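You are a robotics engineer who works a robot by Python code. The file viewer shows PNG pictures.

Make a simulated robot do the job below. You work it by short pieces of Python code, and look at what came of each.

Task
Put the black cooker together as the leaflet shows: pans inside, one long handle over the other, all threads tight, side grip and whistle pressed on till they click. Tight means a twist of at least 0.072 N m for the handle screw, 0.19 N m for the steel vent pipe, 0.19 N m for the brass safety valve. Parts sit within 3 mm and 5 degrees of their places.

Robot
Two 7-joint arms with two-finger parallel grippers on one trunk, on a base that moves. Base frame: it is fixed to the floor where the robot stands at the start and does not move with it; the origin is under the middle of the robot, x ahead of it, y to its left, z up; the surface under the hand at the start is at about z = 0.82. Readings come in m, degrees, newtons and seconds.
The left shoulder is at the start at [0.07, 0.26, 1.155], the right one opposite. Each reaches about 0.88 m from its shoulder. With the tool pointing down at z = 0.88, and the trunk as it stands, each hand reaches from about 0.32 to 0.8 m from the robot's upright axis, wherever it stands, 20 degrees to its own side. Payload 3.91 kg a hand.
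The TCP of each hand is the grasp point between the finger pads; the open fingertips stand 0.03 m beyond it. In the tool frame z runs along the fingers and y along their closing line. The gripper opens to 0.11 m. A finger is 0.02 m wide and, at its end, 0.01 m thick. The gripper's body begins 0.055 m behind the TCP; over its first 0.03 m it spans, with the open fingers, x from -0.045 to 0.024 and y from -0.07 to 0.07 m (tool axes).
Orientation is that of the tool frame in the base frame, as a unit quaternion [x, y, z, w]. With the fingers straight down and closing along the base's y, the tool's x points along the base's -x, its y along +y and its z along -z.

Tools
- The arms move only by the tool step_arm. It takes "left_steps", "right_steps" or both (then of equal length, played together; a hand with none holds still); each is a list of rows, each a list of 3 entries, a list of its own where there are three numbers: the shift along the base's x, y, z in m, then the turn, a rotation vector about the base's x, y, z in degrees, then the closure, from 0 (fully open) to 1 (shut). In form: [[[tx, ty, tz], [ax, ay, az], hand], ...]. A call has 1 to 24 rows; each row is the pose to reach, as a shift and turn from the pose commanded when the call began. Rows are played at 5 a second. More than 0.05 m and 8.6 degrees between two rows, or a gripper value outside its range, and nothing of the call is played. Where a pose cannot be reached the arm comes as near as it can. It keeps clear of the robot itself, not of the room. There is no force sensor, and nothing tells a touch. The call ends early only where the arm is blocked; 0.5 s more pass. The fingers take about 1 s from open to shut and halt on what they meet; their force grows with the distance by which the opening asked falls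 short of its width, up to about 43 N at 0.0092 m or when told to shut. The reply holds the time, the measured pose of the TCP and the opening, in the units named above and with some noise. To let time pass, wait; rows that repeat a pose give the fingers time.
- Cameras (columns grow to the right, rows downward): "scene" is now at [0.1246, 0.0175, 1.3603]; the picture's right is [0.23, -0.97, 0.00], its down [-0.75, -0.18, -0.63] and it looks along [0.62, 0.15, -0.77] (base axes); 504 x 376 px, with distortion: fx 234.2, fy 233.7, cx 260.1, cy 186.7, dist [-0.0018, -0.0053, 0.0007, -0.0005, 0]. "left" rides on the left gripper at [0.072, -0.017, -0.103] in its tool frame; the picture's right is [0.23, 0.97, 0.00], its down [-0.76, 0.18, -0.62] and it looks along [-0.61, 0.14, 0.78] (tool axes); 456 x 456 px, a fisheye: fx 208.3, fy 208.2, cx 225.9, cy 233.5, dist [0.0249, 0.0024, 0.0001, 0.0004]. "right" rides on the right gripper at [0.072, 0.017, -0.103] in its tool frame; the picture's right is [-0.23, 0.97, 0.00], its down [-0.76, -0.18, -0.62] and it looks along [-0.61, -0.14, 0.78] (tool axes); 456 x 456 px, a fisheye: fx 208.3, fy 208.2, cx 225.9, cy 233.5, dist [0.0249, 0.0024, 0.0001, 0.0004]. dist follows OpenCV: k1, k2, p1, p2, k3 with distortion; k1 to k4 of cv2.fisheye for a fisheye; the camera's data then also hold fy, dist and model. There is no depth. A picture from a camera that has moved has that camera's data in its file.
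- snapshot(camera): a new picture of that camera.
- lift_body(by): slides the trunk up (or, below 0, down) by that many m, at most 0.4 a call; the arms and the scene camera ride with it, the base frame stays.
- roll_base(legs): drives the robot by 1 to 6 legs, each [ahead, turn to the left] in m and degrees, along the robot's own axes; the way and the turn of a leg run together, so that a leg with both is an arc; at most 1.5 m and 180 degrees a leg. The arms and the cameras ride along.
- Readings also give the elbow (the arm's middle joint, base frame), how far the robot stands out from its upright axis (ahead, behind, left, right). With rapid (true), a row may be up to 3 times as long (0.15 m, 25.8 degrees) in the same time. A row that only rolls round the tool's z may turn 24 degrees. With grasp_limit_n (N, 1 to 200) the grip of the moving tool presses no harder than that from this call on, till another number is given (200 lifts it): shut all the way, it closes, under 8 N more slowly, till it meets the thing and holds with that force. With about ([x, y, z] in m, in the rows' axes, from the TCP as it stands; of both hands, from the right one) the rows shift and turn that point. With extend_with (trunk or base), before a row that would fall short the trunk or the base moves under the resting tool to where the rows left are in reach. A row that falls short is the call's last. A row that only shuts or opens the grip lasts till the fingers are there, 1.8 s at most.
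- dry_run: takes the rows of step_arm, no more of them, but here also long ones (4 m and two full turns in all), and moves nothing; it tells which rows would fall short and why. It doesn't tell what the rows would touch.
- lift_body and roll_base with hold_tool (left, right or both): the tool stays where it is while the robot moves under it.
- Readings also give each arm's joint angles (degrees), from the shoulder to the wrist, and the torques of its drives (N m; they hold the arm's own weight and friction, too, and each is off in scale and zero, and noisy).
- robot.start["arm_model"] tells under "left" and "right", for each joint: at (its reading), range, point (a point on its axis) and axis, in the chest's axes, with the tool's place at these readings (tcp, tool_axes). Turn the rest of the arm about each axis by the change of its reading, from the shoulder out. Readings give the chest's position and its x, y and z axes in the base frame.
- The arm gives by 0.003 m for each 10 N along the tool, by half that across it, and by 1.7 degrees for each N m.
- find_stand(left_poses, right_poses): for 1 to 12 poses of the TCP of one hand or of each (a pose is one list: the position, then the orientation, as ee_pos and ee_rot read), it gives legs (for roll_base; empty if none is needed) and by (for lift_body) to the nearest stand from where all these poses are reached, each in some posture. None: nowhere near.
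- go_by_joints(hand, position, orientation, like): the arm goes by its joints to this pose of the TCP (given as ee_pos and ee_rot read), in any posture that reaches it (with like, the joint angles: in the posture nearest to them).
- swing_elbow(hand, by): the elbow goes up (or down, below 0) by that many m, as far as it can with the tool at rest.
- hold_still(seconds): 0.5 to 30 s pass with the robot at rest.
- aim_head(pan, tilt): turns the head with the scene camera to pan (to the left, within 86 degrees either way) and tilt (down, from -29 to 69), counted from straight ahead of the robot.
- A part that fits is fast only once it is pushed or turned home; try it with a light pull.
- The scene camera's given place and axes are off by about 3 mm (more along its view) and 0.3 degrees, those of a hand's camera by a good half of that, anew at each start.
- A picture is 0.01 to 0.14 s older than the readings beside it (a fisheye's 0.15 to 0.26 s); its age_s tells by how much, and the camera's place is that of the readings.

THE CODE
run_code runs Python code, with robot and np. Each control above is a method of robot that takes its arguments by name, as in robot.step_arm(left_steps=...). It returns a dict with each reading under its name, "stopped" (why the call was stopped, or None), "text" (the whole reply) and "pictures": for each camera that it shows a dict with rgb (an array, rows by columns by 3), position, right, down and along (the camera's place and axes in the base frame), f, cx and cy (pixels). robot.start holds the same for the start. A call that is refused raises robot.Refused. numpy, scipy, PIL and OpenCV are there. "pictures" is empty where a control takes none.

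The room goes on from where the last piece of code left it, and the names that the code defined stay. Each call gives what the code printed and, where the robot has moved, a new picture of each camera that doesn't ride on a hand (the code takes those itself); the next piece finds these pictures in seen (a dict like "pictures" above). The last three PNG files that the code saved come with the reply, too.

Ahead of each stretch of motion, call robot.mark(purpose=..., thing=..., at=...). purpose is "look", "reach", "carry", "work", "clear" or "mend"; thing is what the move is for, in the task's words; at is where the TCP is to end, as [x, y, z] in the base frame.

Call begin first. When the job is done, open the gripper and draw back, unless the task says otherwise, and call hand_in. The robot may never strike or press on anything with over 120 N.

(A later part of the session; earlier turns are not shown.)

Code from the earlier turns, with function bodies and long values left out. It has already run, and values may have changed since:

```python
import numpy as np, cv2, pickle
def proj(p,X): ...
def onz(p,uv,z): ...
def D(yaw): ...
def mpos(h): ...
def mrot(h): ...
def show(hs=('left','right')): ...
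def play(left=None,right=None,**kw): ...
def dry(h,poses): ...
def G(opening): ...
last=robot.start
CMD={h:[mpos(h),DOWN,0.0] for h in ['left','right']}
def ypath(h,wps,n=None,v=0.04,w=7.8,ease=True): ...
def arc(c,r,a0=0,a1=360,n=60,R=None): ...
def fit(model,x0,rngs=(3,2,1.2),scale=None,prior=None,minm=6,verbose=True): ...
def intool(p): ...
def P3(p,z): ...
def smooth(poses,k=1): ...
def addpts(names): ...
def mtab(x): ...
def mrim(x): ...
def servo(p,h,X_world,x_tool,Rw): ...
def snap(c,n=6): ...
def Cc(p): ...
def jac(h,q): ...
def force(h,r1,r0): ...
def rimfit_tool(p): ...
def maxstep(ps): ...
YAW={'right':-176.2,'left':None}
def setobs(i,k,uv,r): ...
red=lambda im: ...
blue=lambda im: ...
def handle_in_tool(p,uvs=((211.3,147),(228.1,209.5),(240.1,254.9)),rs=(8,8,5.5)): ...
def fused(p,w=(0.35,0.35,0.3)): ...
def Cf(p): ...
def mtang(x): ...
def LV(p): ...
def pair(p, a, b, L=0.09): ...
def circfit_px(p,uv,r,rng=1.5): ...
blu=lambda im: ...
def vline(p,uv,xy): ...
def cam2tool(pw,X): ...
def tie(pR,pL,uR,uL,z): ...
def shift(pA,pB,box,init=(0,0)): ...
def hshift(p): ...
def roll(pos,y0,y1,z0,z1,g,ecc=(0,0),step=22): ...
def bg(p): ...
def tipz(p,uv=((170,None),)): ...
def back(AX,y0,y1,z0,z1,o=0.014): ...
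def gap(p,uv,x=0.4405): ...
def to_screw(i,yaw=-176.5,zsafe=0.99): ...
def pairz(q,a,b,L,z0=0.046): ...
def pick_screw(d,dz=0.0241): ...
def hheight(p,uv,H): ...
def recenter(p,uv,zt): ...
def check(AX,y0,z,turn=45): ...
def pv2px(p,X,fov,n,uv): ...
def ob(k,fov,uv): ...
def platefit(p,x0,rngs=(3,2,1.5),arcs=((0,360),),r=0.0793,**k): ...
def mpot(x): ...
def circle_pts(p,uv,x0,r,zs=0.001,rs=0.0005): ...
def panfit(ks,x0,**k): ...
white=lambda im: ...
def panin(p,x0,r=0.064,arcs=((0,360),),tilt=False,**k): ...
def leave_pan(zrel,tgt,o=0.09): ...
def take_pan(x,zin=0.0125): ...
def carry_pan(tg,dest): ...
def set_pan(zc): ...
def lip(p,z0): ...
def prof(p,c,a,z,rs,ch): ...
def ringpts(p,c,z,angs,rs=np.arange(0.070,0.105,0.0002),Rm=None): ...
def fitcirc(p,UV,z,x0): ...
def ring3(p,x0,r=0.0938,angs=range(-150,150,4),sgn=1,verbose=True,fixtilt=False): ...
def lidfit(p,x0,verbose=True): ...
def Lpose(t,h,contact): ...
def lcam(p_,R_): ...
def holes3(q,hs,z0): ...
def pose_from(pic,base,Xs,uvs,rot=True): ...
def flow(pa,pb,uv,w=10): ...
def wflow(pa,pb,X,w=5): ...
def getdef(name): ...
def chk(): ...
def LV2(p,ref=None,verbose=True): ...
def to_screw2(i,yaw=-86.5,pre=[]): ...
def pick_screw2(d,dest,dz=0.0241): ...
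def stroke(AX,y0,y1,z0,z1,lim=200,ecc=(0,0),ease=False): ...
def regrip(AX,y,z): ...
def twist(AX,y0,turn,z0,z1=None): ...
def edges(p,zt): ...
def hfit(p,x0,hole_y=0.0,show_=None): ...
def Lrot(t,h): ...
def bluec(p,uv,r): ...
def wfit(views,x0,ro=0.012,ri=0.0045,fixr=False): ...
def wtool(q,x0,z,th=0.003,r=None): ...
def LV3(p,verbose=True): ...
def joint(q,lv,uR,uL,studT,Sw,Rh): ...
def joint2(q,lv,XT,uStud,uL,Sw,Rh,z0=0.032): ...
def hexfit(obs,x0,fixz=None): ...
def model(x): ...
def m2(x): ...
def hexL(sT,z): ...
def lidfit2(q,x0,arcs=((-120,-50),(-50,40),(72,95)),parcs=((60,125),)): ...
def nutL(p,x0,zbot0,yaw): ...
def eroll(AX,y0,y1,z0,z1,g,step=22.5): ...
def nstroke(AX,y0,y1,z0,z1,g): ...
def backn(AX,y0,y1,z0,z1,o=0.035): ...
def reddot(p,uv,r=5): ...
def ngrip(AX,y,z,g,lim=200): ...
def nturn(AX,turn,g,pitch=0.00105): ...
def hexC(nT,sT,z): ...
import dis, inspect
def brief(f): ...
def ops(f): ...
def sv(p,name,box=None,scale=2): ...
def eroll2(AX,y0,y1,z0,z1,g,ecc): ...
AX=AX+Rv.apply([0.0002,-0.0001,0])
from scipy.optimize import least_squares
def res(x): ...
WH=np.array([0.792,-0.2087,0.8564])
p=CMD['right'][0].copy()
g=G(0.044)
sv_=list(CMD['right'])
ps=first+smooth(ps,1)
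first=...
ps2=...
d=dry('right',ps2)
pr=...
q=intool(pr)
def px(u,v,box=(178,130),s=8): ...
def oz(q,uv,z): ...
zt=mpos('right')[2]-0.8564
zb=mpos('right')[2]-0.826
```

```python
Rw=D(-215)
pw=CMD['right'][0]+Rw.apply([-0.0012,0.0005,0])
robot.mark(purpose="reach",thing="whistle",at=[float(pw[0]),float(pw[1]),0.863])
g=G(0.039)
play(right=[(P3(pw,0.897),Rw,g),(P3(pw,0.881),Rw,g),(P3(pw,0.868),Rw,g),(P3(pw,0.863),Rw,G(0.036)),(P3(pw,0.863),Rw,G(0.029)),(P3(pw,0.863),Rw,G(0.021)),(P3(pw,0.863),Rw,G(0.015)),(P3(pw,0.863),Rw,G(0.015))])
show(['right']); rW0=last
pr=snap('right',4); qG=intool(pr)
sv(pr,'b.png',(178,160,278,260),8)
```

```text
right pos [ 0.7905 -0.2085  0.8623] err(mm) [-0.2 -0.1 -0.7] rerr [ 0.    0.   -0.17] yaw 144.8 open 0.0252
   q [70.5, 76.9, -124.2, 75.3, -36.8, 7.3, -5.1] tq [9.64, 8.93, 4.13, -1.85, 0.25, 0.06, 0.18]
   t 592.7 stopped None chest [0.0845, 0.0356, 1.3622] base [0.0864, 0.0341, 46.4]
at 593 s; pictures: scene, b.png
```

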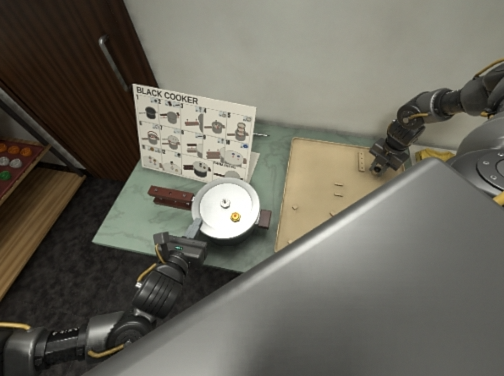

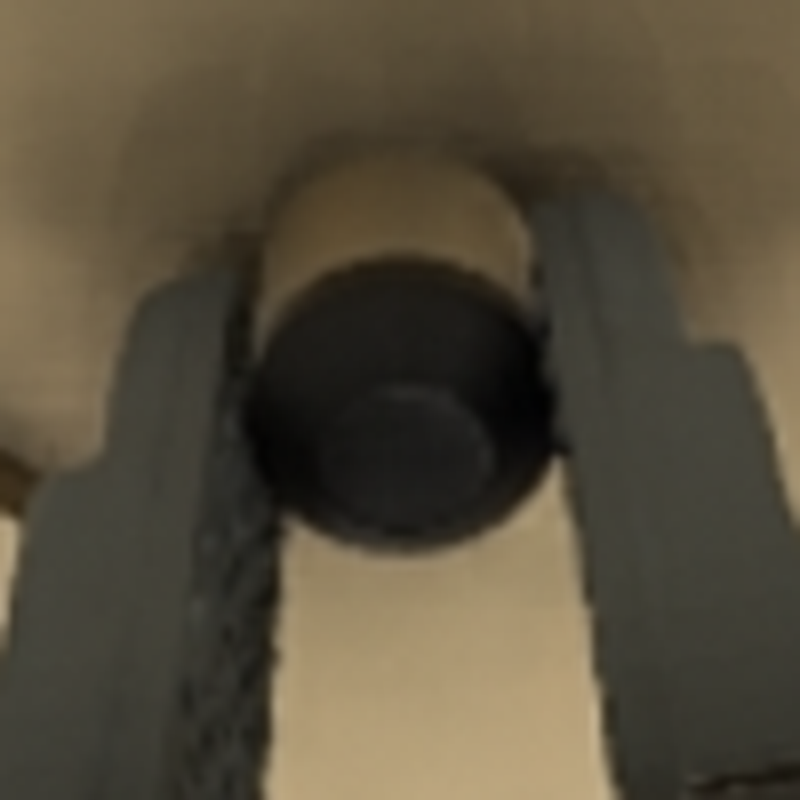

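```python
box=(178,160)
print('top',(oz(qG,px(405,455,box),0.0059)*1000).round(1))
W=np.array([oz(qG,px(*a,box),0.0135) for a in [(247,415),(557,400),(402,255),(402,555)]])*1000; print(W.round(1),W.mean(0))
gW=G(0.015)
pv=np.array([AX[0],AX[1],0])+D(-195).apply([-0.002,0,0])
ps,y=ypath('right',[(P3(pw,0.90),-215,gW),((0.765,-0.15,0.945),-212,gW),((0.70,-0.05,0.985),-208,gW),((0.58,0.11,1.025),-200,gW),(P3(pv+[0.02,-0.025,0],1.04),-196,gW),(P3(pv,1.036),-195,gW)],v=0.04)
ps=smooth(ps,1)+[(P3(pv,1.029),D(-195),gW),(P3(pv,1.027),D(-195),gW)]
print(len(ps),maxstep(ps)); d=dry('right',ps); print(d); print(np.array([q[0] for q in ps]).round(3))
if 'every row' in d:
    robot.mark(purpose="carry",thing="whistle",at=[float(pv[0]),float(pv[1]),0.997])
    play(right=ps); YAW['right']=-195
    show(['right']); r0=last
    pr=snap('right',4); pl=snap('left',4); LV3(pl)
    sv(pr,'a.png'); sv(pr,'b.png',(178,140,278,240),8); sv(pl,'c.png',(248,80,358,190),8)
```

```text
top [0.3 0.  5.9]
[[  2.4 -13.1  13.5]
 [ -2.2  12.8  13.5]
 [ 14.2   3.1  13.5]
 [-15.2  -3.7  13.5]] [-0.20072838 -0.24385634 13.5       ]
20 (np.float64(0.038), 1.5)
every row is in reach
[[ 0.791 -0.208  0.88 ]
 [ 0.784 -0.194  0.906]
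 [ 0.773 -0.17   0.929]
 [ 0.758 -0.14   0.947]
 [ 0.739 -0.11   0.961]
 [ 0.719 -0.079  0.973]
 [ 0.698 -0.049  0.984]
 [ 0.677 -0.019  0.993]
 [ 0.654  0.011  1.   ]
 [ 0.631  0.042  1.008]
 [ 0.609  0.072  1.015]
 [ 0.586  0.102  1.022]
 [ 0.564  0.133  1.027]
 [ 0.541  0.164  1.031]
 [ 0.519  0.195  1.035]
 [ 0.497  0.225  1.037]
 [ 0.479  0.249  1.038]
 [ 0.466  0.265  1.036]
 [ 0.466  0.265  1.029]
 [ 0.466  0.265  1.027]]
right pos [0.4664 0.265  1.0269] err(mm) [ 0.4 -0.4 -0.1] rerr [-0.04 -0.34 -0.4 ] yaw 164.6 open 0.0252
   q [95.7, 15.3, -112.9, 115.6, -68.6, -4.1, 70.1] tq [20.49, 1.48, 6.44, -0.21, 0.24, 0.09, 0.21]
   t 597.0 stopped None chest [0.0855, 0.0358, 1.3562] base [0.0864, 0.0341, 46.4]
shift [[0.11, -0.93], [0.51, -1.01], [0.29, -1.09]]
at 597 s; pictures: scene, a.png, b.png, c.png
```

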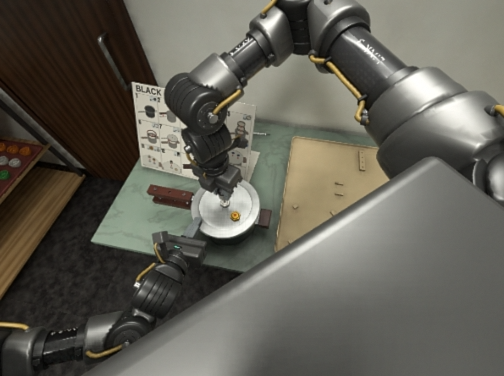

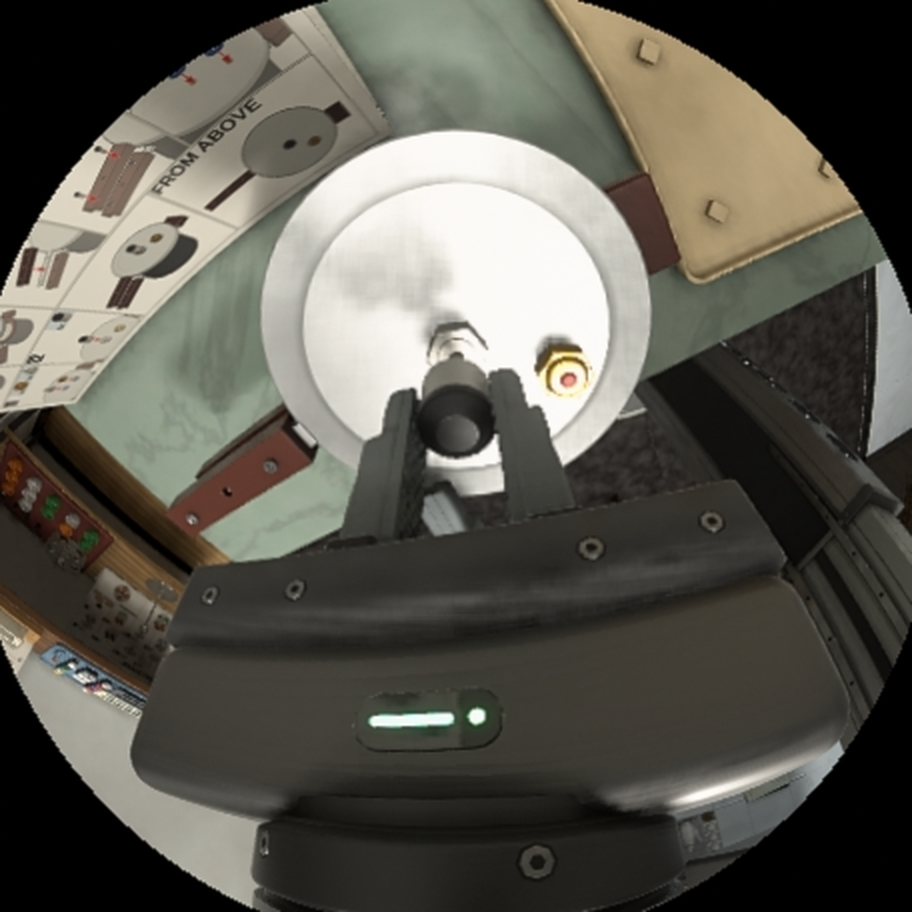

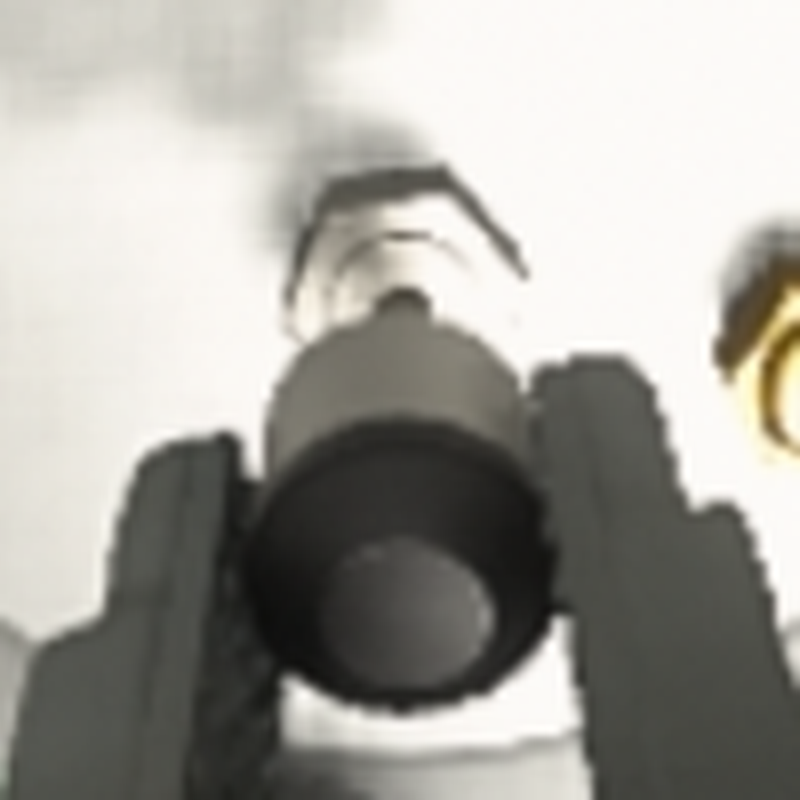

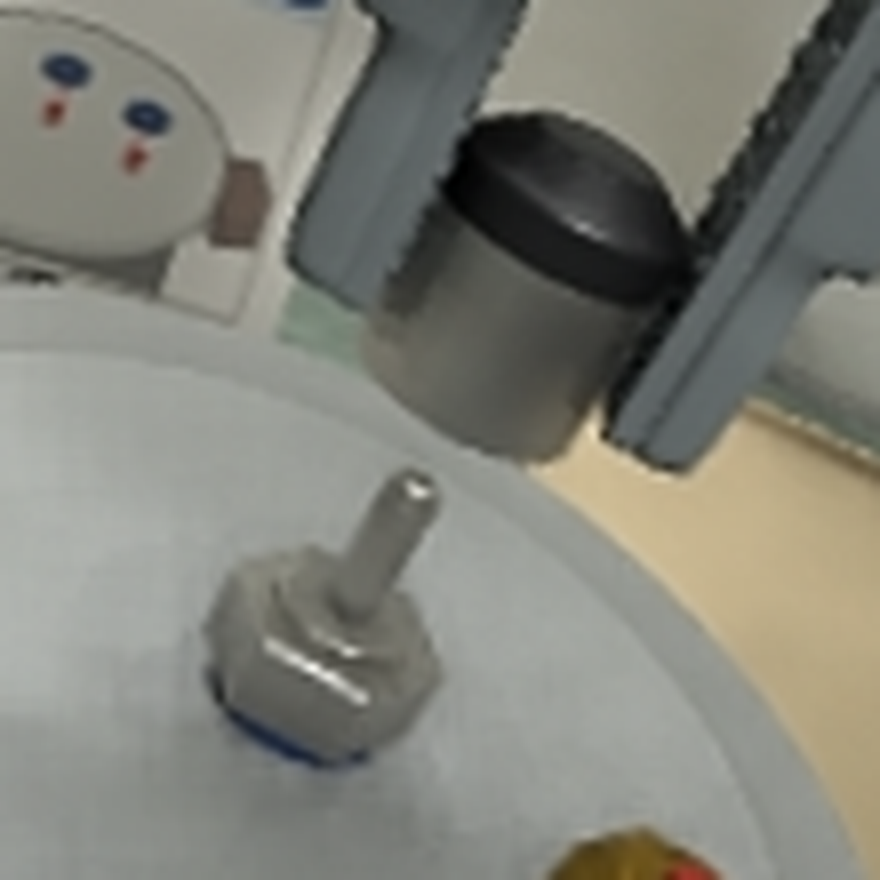

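```python
q=intool(pr)
LB=dict(arcs=((-120,-50),(-50,40),(40,115)),parcs=((-130,-40),(-40,40),(40,90)))
xw=lidfit2(q,(0,0,0.085),**LB)[0]; print('lid',xw*1000)
xw=lidfit2(q,xw,**LB)[0]; print('lid',xw*1000)
box=(178,140)
zh=xw[2]-0.0145
print('hex corners',[(oz(q,px(*a,box),zh)*1000).round(1) for a in [(283,325),(328,212),(445,190),(527,278)]])
Wc=np.array([oz(q,px(*a,box),zh) for a in [(283,325),(328,212),(445,190),(527,278)]]); W=Wc
s=min((least_squares(res,[0,0,a],x_scale=[1e-3,1e-3,10]) for a in (-90,90,0,180)),key=lambda s:s.cost); print(s.x,s.cost)
# whistle model fit in the right camera
def mW(x):
    c=np.array([x[0],x[1],0.0059]); 
    return [(q,)+arc(c,x[2],0,360,30),(q,)+arc([x[0],x[1],x[3]],x[4],120,240,14),(q,)+arc([x[0],x[1],0.0363],x[5],-50,70,14)]
xx=fit(mW,[0.0003,0,0.0072,0.011,0.0133,0.0125],rngs=(2,1.5,1),minm=2,prior=[1,1,1,0.002,0.0003,0.001]); print('whistle',xx*1000)
# left view: project the tool axis
TCP=mpos('right'); Rm=mrot('right')
for nm,X in (('pipe top',(xw[0],xw[1],xw[2]-0.0365)),('wh bottom',(xx[0],xx[1],0.0363)),('wh top',(xx[0],xx[1],0.0059)),('plateau',xw)):
    uv=proj(pl,(TCP+Rm.apply(X))[None])[0]; print(nm,((uv+0.5-[248,80])*8).round())
```

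```text
24/28:0.10~0.22 36/36:0.10~0.16 30/30:-0.00~0.18 28/30:-0.00~0.10 26/26:-0.00~0.08 16/16:0.10~0.08
lid [-1.27260256  0.65730652 86.67497229]
24/28:0.10~0.21 36/36:0.05~0.16 30/30:-0.05~0.18 28/30:0.00~0.10 26/26:-0.00~0.09 16/16:0.10~0.08
lid [-1.27409391  0.6587906  86.66741035]
hex corners [array([ -0.4, -13.7,  72.2]), array([11.9, -5.2, 72.2]), array([11.5,  8.1, 72.2]), array([-1. , 14.9, 72.2])]
[-7.55815725e-04  8.24947086e-04 -8.80840308e+01] 0.4558587696318665
30/30:-0.09~0.35 14/14:0.02~0.15 14/14:-0.03~0.35
whistle [5.34455041e-02 1.46553018e-04 7.06037602e+00 1.03078804e+01
 1.30643363e+01 1.33127617e+01]
pipe top [419. 512.]
wh bottom [470. 410.]
wh top [600. 180.]
plateau [292. 729.]
at 597 s; pictures: none, as the robot has not moved
```

```python
Rq=D(-195)
pv=CMD['right'][0]+Rq.apply([-0.0011,0.00055,0])
robot.mark(purpose="carry",thing="whistle",at=[float(pv[0]),float(pv[1]),0.997])
play(right=[(P3(pv,1.023),Rq,gW),(P3(pv,1.0185),Rq,gW),(P3(pv,1.0168),Rq,gW)])
show(['right']); r0=last
pr=snap('right',4); pl=snap('left',4)
q=intool(pr); xw=lidfit2(q,(0,0,0.0765),**LB)[0]; print('lid',xw*1000)
sv(pr,'b.png',(178,140,278,240),8); sv(pl,'c.png',(248,80,358,190),8)
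```

```text
right pos [0.4644 0.2645 1.0165] err(mm) [-0.4 -0.7 -0.3] rerr [-0.04 -0.34 -0.4 ] yaw 164.6 open 0.0252
   q [94.5, 15.0, -113.3, 115.0, -68.3, -5.3, 69.8] tq [21.04, 0.73, 6.51, 0.14, 0.19, 0.09, 0.27]
   t 597.8 stopped None chest [0.0853, 0.0361, 1.3563] base [0.0864, 0.0341, 46.4]
24/28:0.09~0.22 36/36:0.09~0.14 30/30:0.05~0.17 29/30:-0.11~0.26 26/26:-0.10~0.10 16/16:-0.00~0.06
lid [ 0.24399743 -0.50920264 77.28986532]
at 598 s; pictures: scene, b.png, c.png
```

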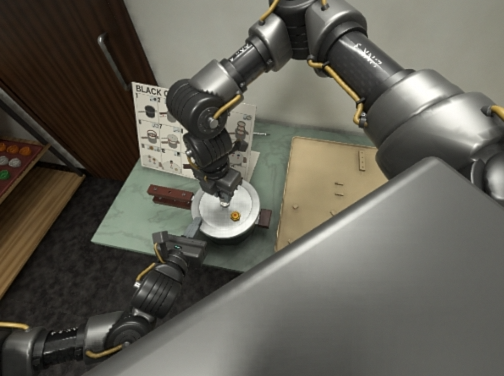

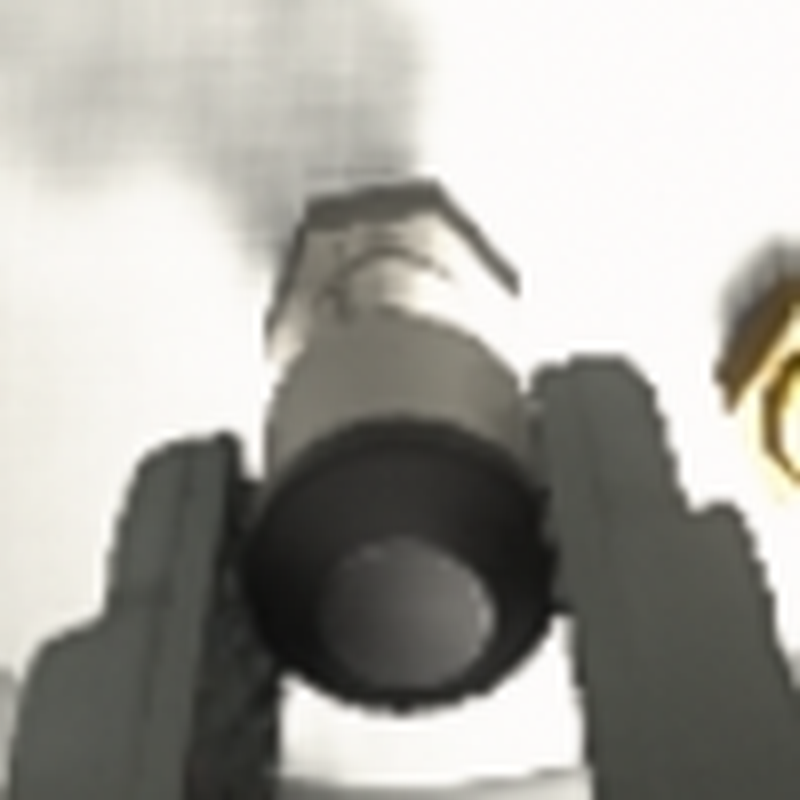

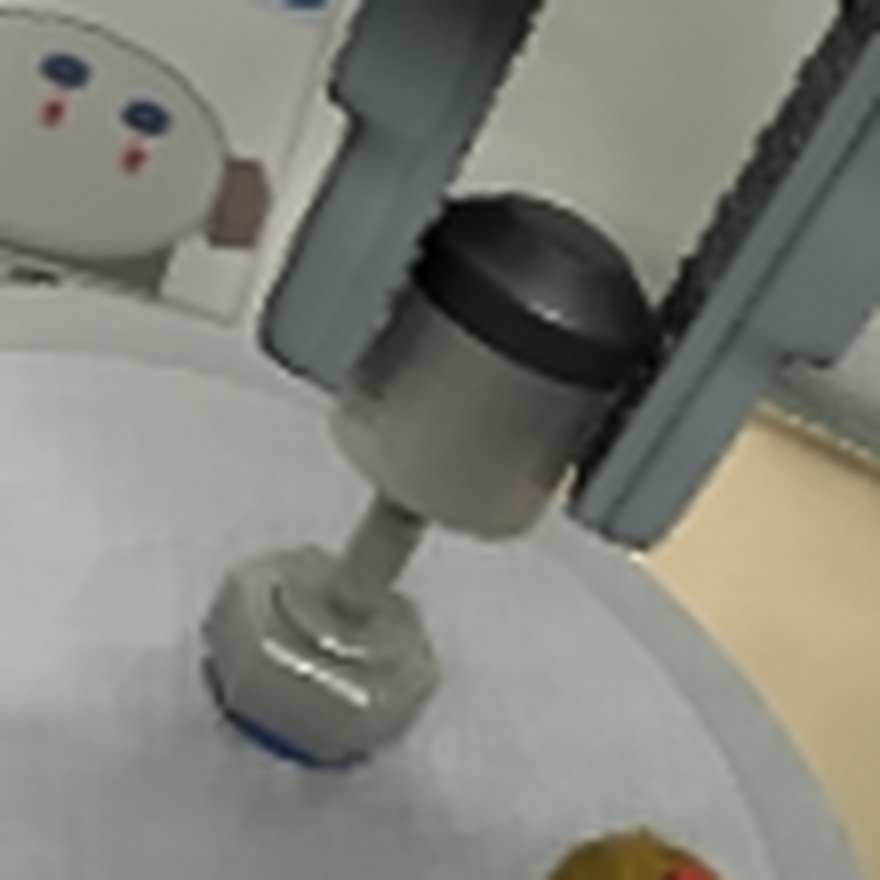

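```python
pv=pv+Rq.apply([0.0002,-0.0005,0])
robot.mark(purpose="carry",thing="whistle",at=[float(pv[0]),float(pv[1]),0.997])
for zs in ((1.0148,1.0125,1.0105),(1.007,1.004),(1.001,0.9985)):
    play(right=[(P3(pv,z),Rq,gW) for z in zs])
    F=force('right',last,r0); e=(mpos('right')-CMD['right'][0])*1000
    print(zs[-1],mpos('right'),e.round(1),F,last['right_opening'])
    if F[2]<-5 or e[2]>1.3: break
pr=snap('right',4); pl=snap('left',4)
q=intool(pr); xw=lidfit2(q,(0,0,0.0773-(1.0165-mpos('right')[2])),**LB)[0]; print('lid',xw*1000)
sv(pr,'b.png',(178,140,278,240),8); sv(pl,'c.png',(248,80,358,190),8)
```

```text
1.0105 [0.4656 0.2647 1.0104] [ 0.5 -0.9 -0.1] [ 0.   0.5 -1.7] 0.0252
1.004 [0.4666 0.2645 1.0037] [ 1.5 -1.1 -0.3] [ 0.3 -0.2 -0.7] 0.0252
0.9985 [0.4652 0.2644 1.0001] [ 0.1 -1.2  1.6] [-0.1  0.2 -0.9] 0.0252
24/28:0.09~0.25 36/36:0.10~0.13 30/30:0.00~0.17 29/30:-0.11~0.07 26/26:-0.10~0.09 16/16:0.00~0.11
lid [-0.30515709 -0.0972106  57.80451371]
at 600 s; pictures: scene, b.png, c.png
```

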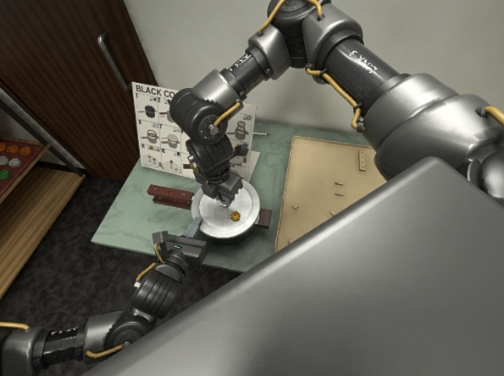

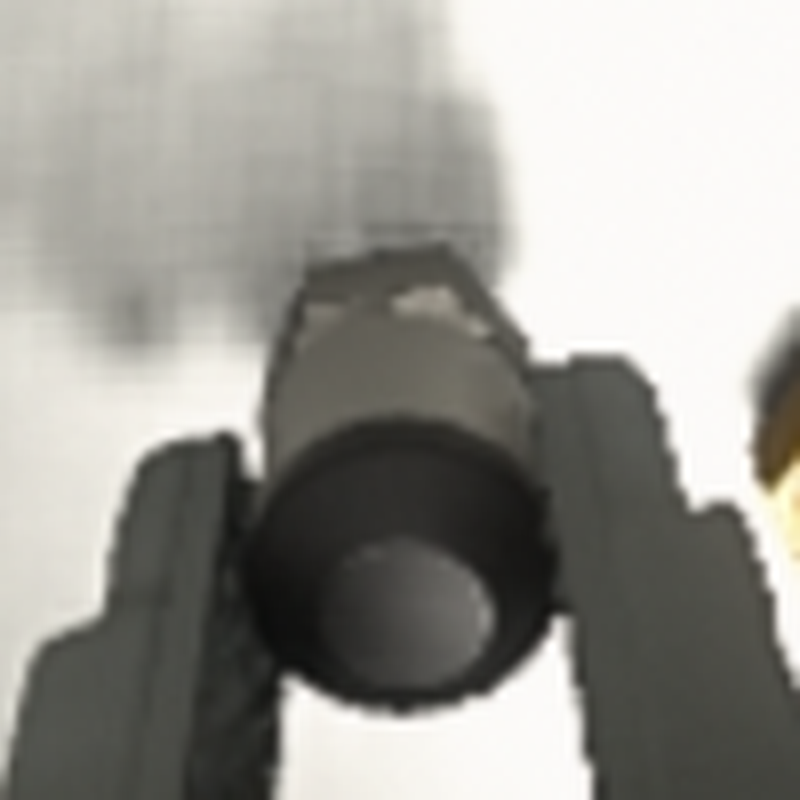

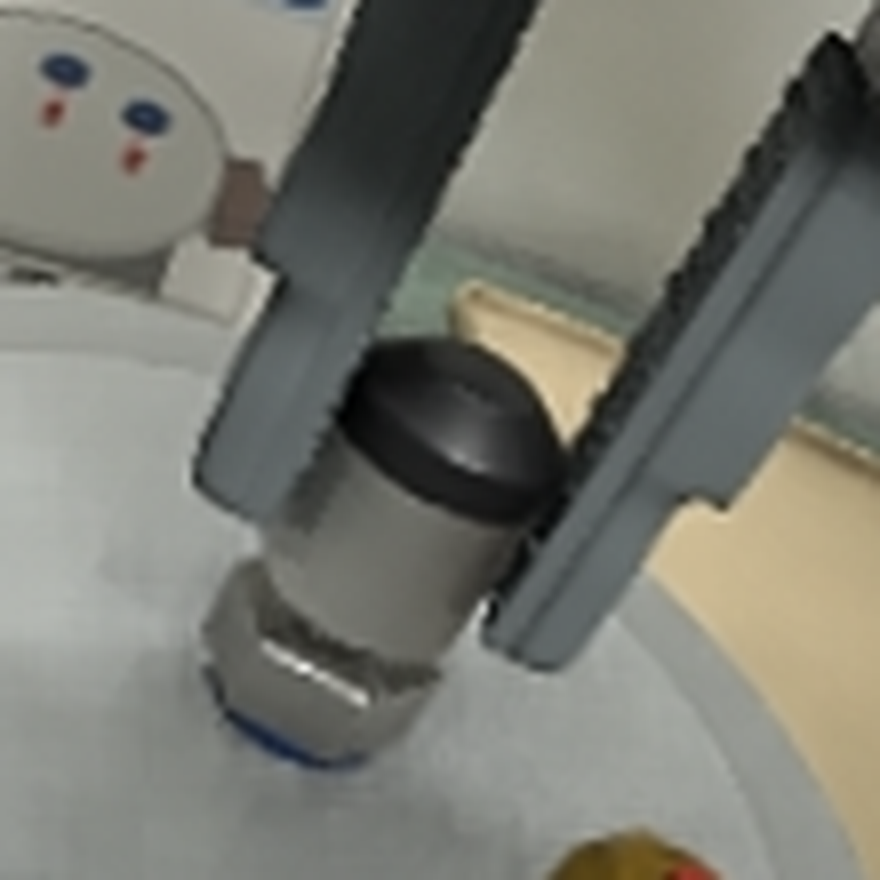

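```python
robot.mark(purpose="work",thing="whistle",at=[float(pv[0]),float(pv[1]),0.992])
def wstate(tag=''):
    global xw,pr,pl,q
    pr=snap('right',3); q=intool(pr)
    xw=lidfit2(q,xw,**LB)[0]
    def mW(x): return [(q,)+arc([x[0],x[1],0.0103],0.01306,120,240,14),(q,)+arc([x[0],x[1],0.0059],0.00706,0,360,30)]
    c=fit(mW,[0,0.00015],rngs=(2,1.5,1),minm=2,verbose=False)
    print(tag,'cmd',CMD['right'][0][2].round(4),'meas',mpos('right')[2],'F',force('right',last,r0),'lid',(xw*1000).round(2),'cap',(c*1000).round(2),last['right_opening'])
for zs in ((0.9968,0.9955),(0.994,0.9928),(0.9915,0.9905),(0.989,0.988)):
    xw[2]-=0.001
    play(right=[(P3(pv,z),Rq,gW) for z in zs])
    wstate()
    if force('right',last,r0)[2]<-17: break
pl=snap('left',4)
sv(pr,'b.png',(178,140,278,240),8); sv(pl,'c.png',(248,80,358,190),8)
```

```text
25/28:0.10~0.39 36/36:0.09~0.18 30/30:-0.01~0.20 29/30:-0.09~0.28 26/26:-0.11~0.08 16/16:-0.00~0.05
 cmd 0.9955 meas 0.9951 F [-1.1 -1.1 -0.8] lid [ 0.1  -0.37 55.12] cap [0.05 0.05] 0.0252
25/28:0.10~0.28 36/36:0.11~0.20 30/30:0.01~0.19 28/30:-0.11~0.09 26/26:-0.09~0.08 16/16:0.01~0.09
 cmd 0.9928 meas 0.9951 F [-1.9  0.4 -9.6] lid [-1.000e-01 -2.000e-02  5.419e+01] cap [0.06 0.02] 0.0252
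25/28:0.08~0.30 36/36:0.10~0.18 30/30:-0.02~0.19 28/30:-0.12~0.09 26/26:-0.09~0.09 16/16:-0.01~0.09
 cmd 0.9905 meas 0.9951 F [ -0.8   0.7 -13.8] lid [-1.100e-01 -2.000e-02  5.419e+01] cap [0.04 0.06] 0.0252
25/28:0.08~0.27 36/36:0.10~0.15 30/30:-0.02~0.20 28/30:-0.12~0.09 26/26:-0.10~0.08 16/16:-0.01~0.08
 cmd 0.988 meas 0.9951 F [ -0.9   2.3 -21.9] lid [-1.300e-01  5.000e-02  5.418e+01] cap [0.04 0.06] 0.0252
at 603 s; pictures: scene, b.png, c.png
```

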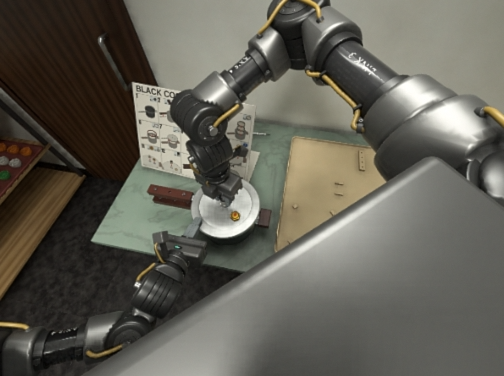

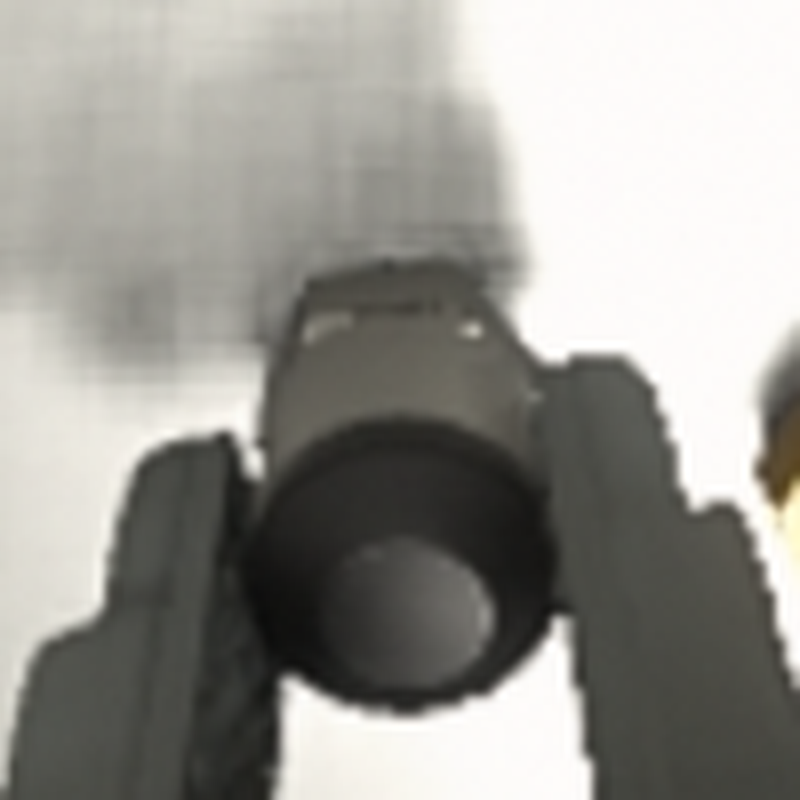

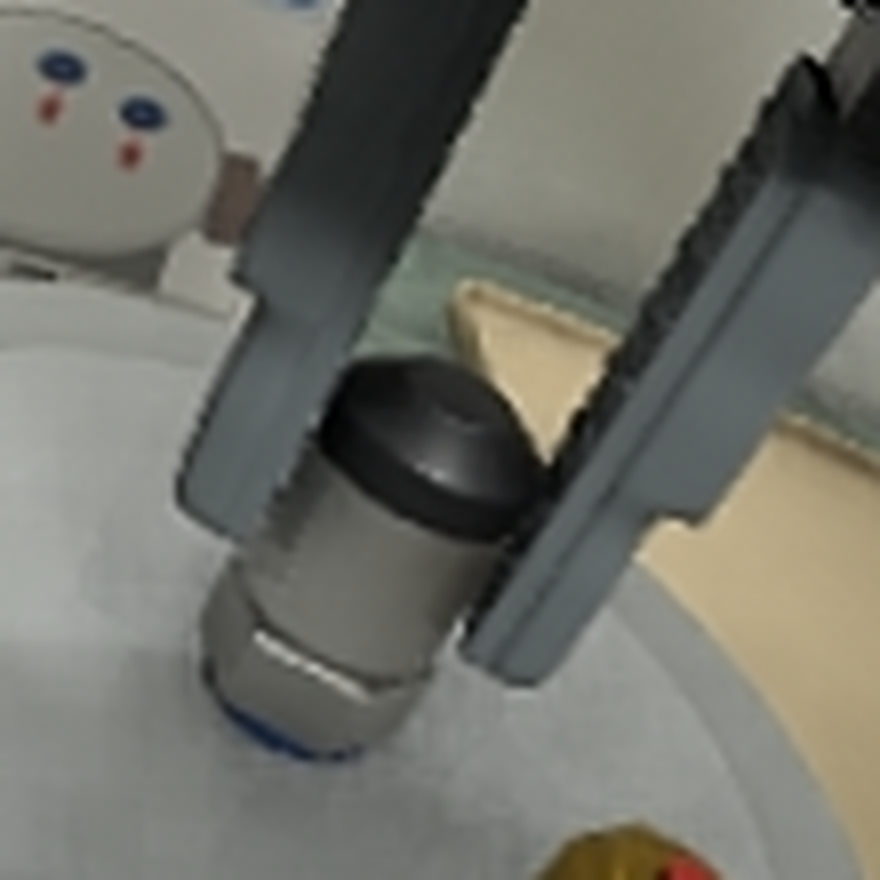

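```python
robot.mark(purpose="work",thing="whistle",at=[float(pv[0]),float(pv[1]),0.992])
for zs in ((0.987,0.9863),(0.9853,0.9846)):
    play(right=[(P3(pv,z),Rq,gW) for z in zs])
    wstate()
    if xw[2]<0.0536: break
pl=snap('left',4)
sv(pr,'b.png',(178,140,278,240),8); sv(pl,'c.png',(248,80,358,190),8)
```

```text
25/28:0.09~0.27 36/36:0.10~0.17 30/30:-0.01~0.16 28/30:-0.11~0.09 26/26:-0.20~0.10 16/16:-0.00~0.06
 cmd 0.9863 meas 0.9947 F [ -1.    1.9 -21.5] lid [-0.19  0.17 54.14] cap [ 0.02 -0.01] 0.0252
25/28:0.29~0.25 36/36:0.10~0.18 30/30:-0.11~0.18 29/30:-0.10~0.25 26/26:-0.20~0.12 16/16:0.04~0.07
 cmd 0.9846 meas 0.9928 F [ -2.8   3.6 -22.8] lid [-0.3   0.27 52.9 ] cap [-0.94 -0.17] 0.0253
at 604 s; pictures: scene, b.png, c.png
```

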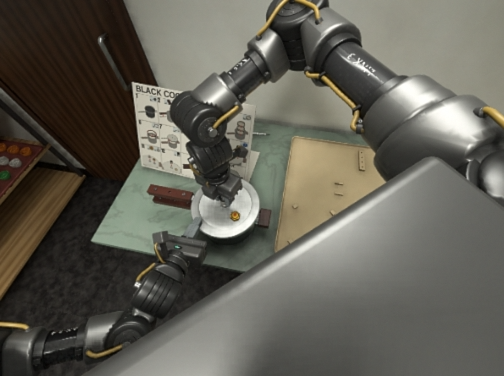

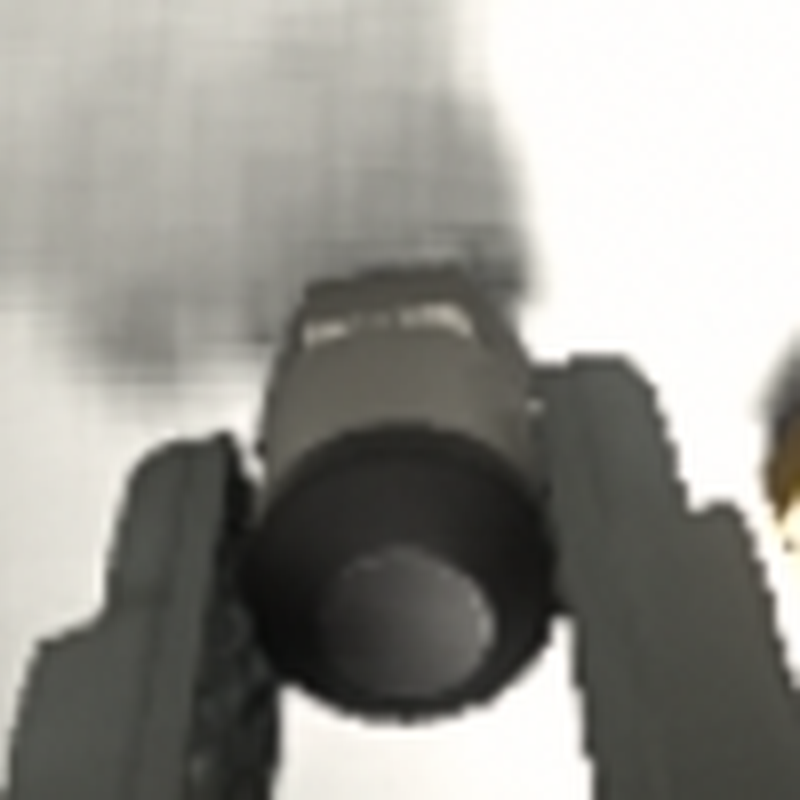

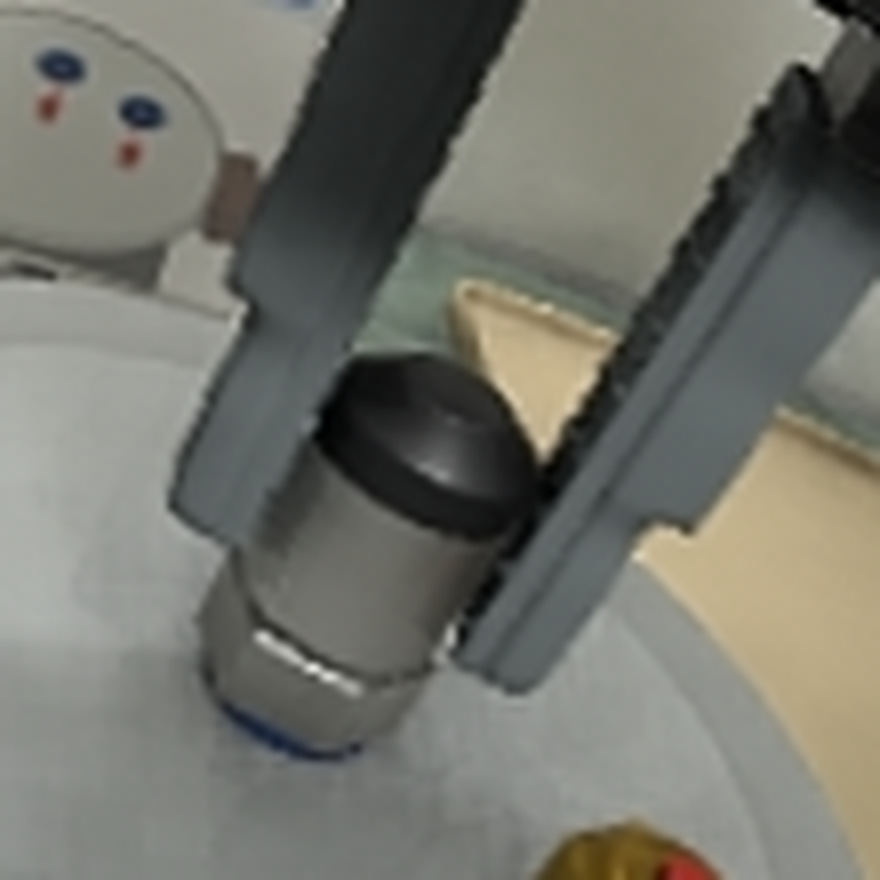

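```python
robot.mark(purpose="work",thing="whistle",at=[float(pv[0]),float(pv[1]),0.9957])
plA=pl
play(right=[(P3(pv,z),Rq,gW) for z in (0.9885,0.9925,0.9945,0.9957)])
wstate('pull')
pl=snap('left',4); LV3(pl); plP=pl
sv(pr,'b.png',(178,140,278,240),8); sv(pl,'c.png',(248,80,358,190),8); sv(pl,'a.png',(50,90,380,290),3)
```

```text
23/28:0.19~0.23 36/36:0.09~0.18 30/30:-0.11~0.21 28/30:-0.11~0.08 26/26:-0.20~0.11 16/16:0.09~0.06
pull cmd 0.9957 meas 0.9928 F [-1.2  0.1  7.3] lid [-0.19  0.2  51.67] cap [-1.67 -0.34] 0.025
shift [[-0.36, -0.96], [0.14, -0.96], [-0.41, -1.11]]
at 605 s; pictures: scene, b.png, c.png, a.png
```

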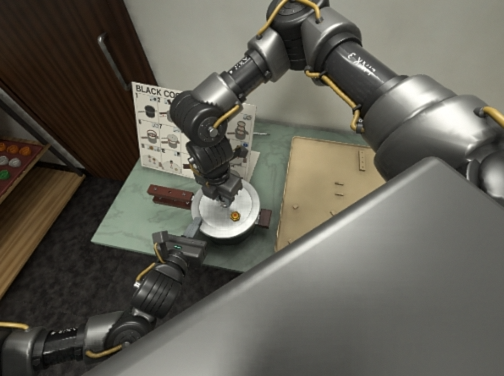

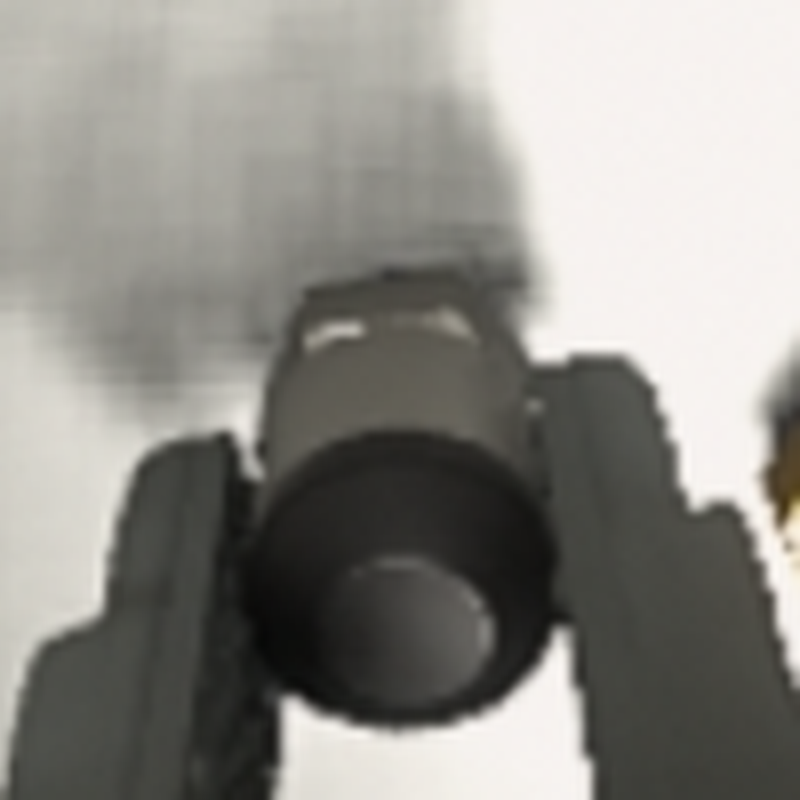

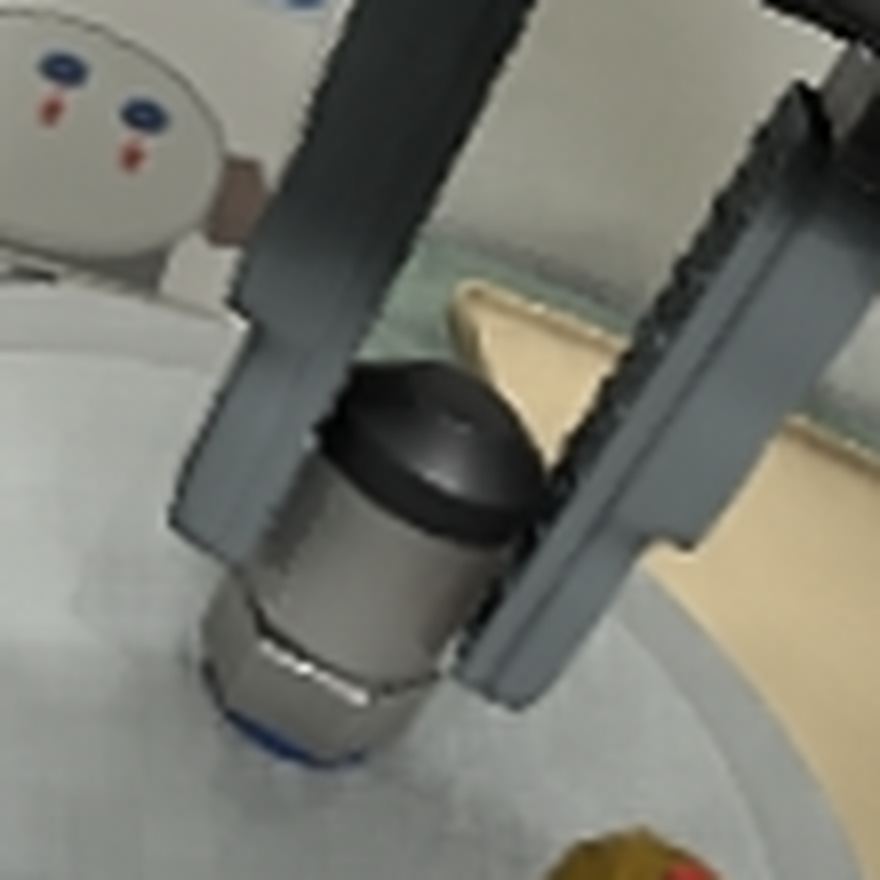

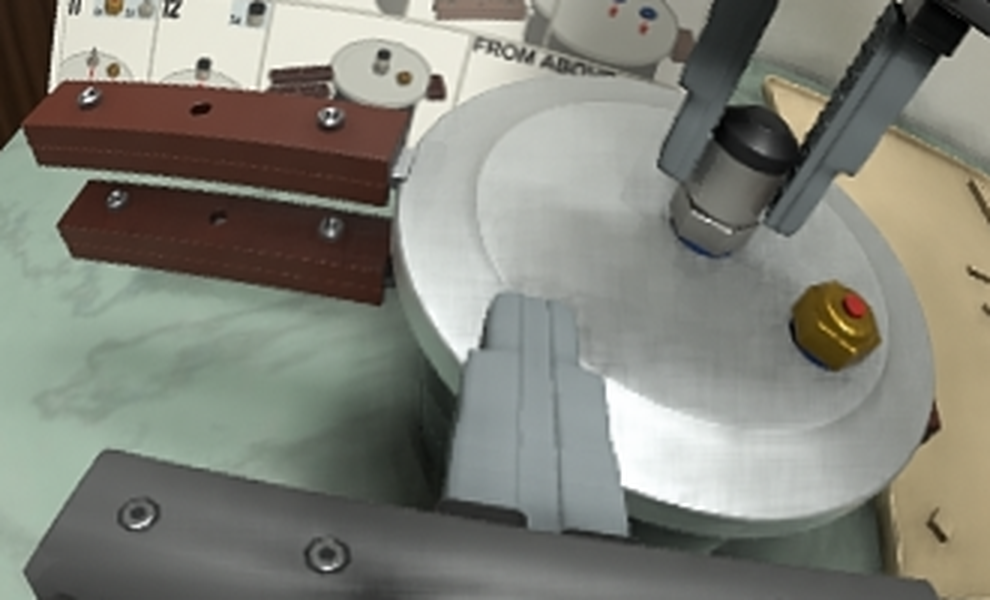

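```python
pl=snap('left',8); pr=snap('right',8)
sv(pl,'a.png',(55,105,195,200),8); sv(pr,'b.png',(60,190,180,300),8)
print(pl['position'],pr['position'])
```

```text
[0.303  0.3294 1.0683] [0.5305 0.2295 1.0989]
at 605 s; pictures: a.png, b.png
```

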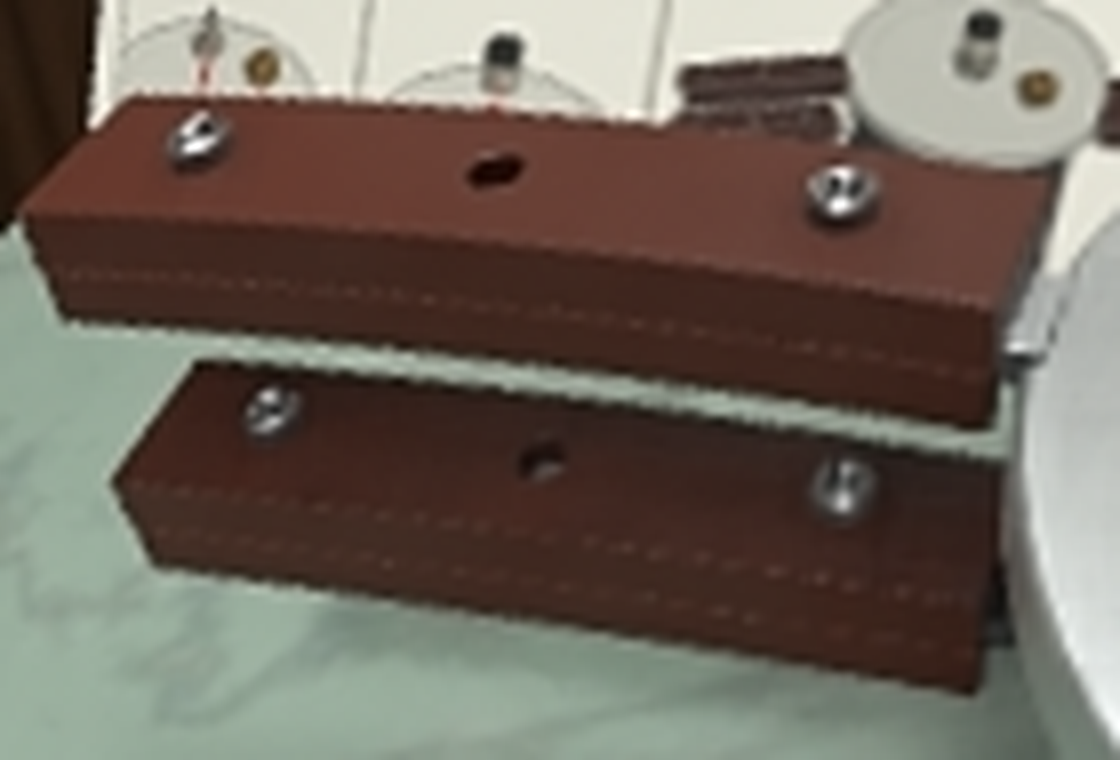

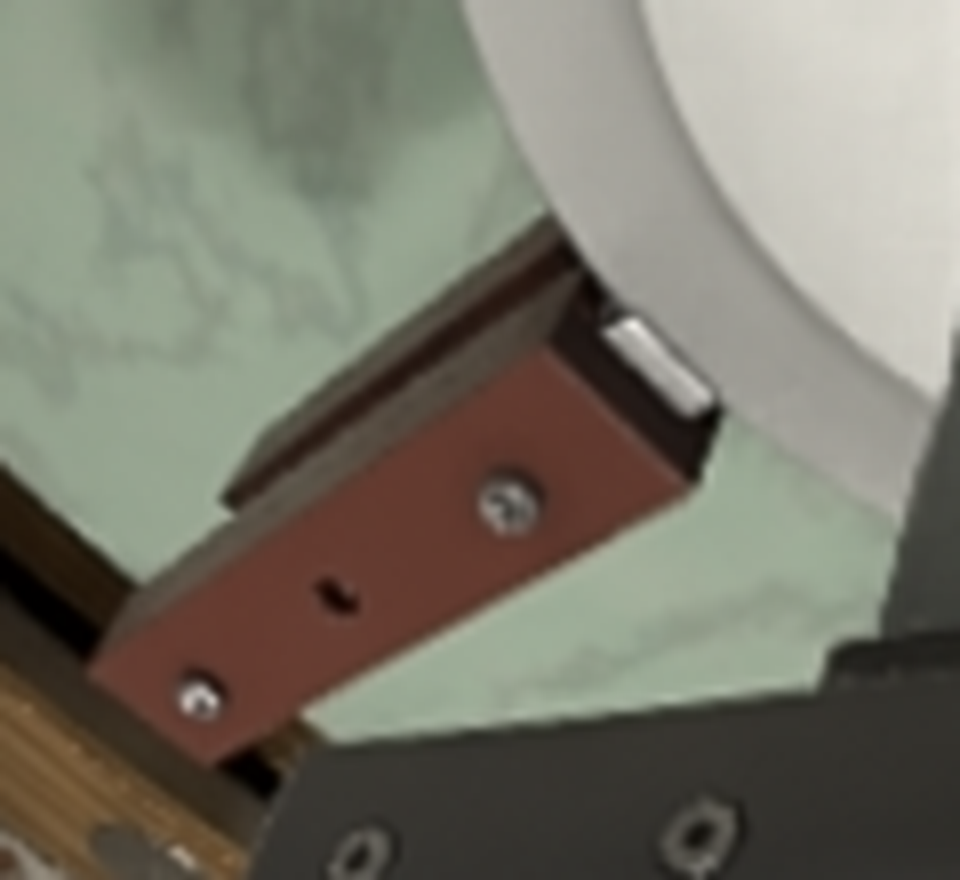

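```python
print(getdef('seg')); print(getdef('edgepts'))
bl=(55,105); br=(60,190)
for nm,a,z in (('U far-outer',(130,97),0.953),('U near-outer',(20,212),0.953),('U near-inner',(997,312),0.953),('U far-inner',(1062,163),0.953),('U bot near-outer',(65,320),0.933),('U bot near-inner',(995,428),0.933),
               ('L far-outer',(198,362),0.907),('L near-outer',(112,483),0.907),('L bot near-outer',(155,567),0.887),('L bot near-inner',(975,695),0.887)):
    print(nm,oz(pl,px(*a,bl),z).round(4))
for nm,a,z in (('U +x outer',(88,675),0.953),('U -x outer',(208,768),0.953),('U +x inner',(545,343),0.953),('U -x inner',(697,487),0.953),('L +x outer',(220,497),0.907),('L bot +x outer',(258,440),0.887)):
    print(nm,oz(pr,px(*a,br),z).round(4))
```

```text
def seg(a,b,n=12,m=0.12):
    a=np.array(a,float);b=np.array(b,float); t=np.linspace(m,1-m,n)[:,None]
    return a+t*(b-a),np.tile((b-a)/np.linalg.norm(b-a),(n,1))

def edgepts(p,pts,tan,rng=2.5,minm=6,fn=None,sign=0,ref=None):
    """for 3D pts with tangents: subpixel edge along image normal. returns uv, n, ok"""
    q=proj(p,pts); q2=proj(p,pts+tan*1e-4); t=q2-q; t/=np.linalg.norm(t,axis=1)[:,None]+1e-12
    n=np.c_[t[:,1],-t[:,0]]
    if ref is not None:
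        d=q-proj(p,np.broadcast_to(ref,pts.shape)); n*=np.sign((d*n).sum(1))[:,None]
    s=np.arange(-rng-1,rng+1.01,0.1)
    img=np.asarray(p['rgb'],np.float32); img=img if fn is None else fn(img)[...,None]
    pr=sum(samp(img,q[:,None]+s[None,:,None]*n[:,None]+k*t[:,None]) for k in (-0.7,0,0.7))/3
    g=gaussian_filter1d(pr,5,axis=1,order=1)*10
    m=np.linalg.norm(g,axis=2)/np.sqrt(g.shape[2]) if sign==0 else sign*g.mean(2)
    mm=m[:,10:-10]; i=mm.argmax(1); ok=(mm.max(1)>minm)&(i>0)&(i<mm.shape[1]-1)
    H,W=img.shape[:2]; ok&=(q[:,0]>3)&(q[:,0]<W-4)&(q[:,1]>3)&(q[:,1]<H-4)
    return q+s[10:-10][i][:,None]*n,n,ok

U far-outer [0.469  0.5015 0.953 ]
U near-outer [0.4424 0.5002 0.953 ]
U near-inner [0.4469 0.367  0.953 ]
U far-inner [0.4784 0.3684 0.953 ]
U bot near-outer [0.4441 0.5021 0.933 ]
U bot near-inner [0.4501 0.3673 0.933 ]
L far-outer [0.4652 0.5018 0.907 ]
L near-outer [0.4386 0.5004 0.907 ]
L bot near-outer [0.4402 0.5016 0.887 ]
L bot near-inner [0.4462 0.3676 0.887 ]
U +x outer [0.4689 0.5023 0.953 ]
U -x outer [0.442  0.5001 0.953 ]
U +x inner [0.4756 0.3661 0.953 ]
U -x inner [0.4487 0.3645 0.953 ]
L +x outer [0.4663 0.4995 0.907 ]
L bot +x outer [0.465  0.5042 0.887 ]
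at 605 s; pictures: none, as the robot has not moved
```

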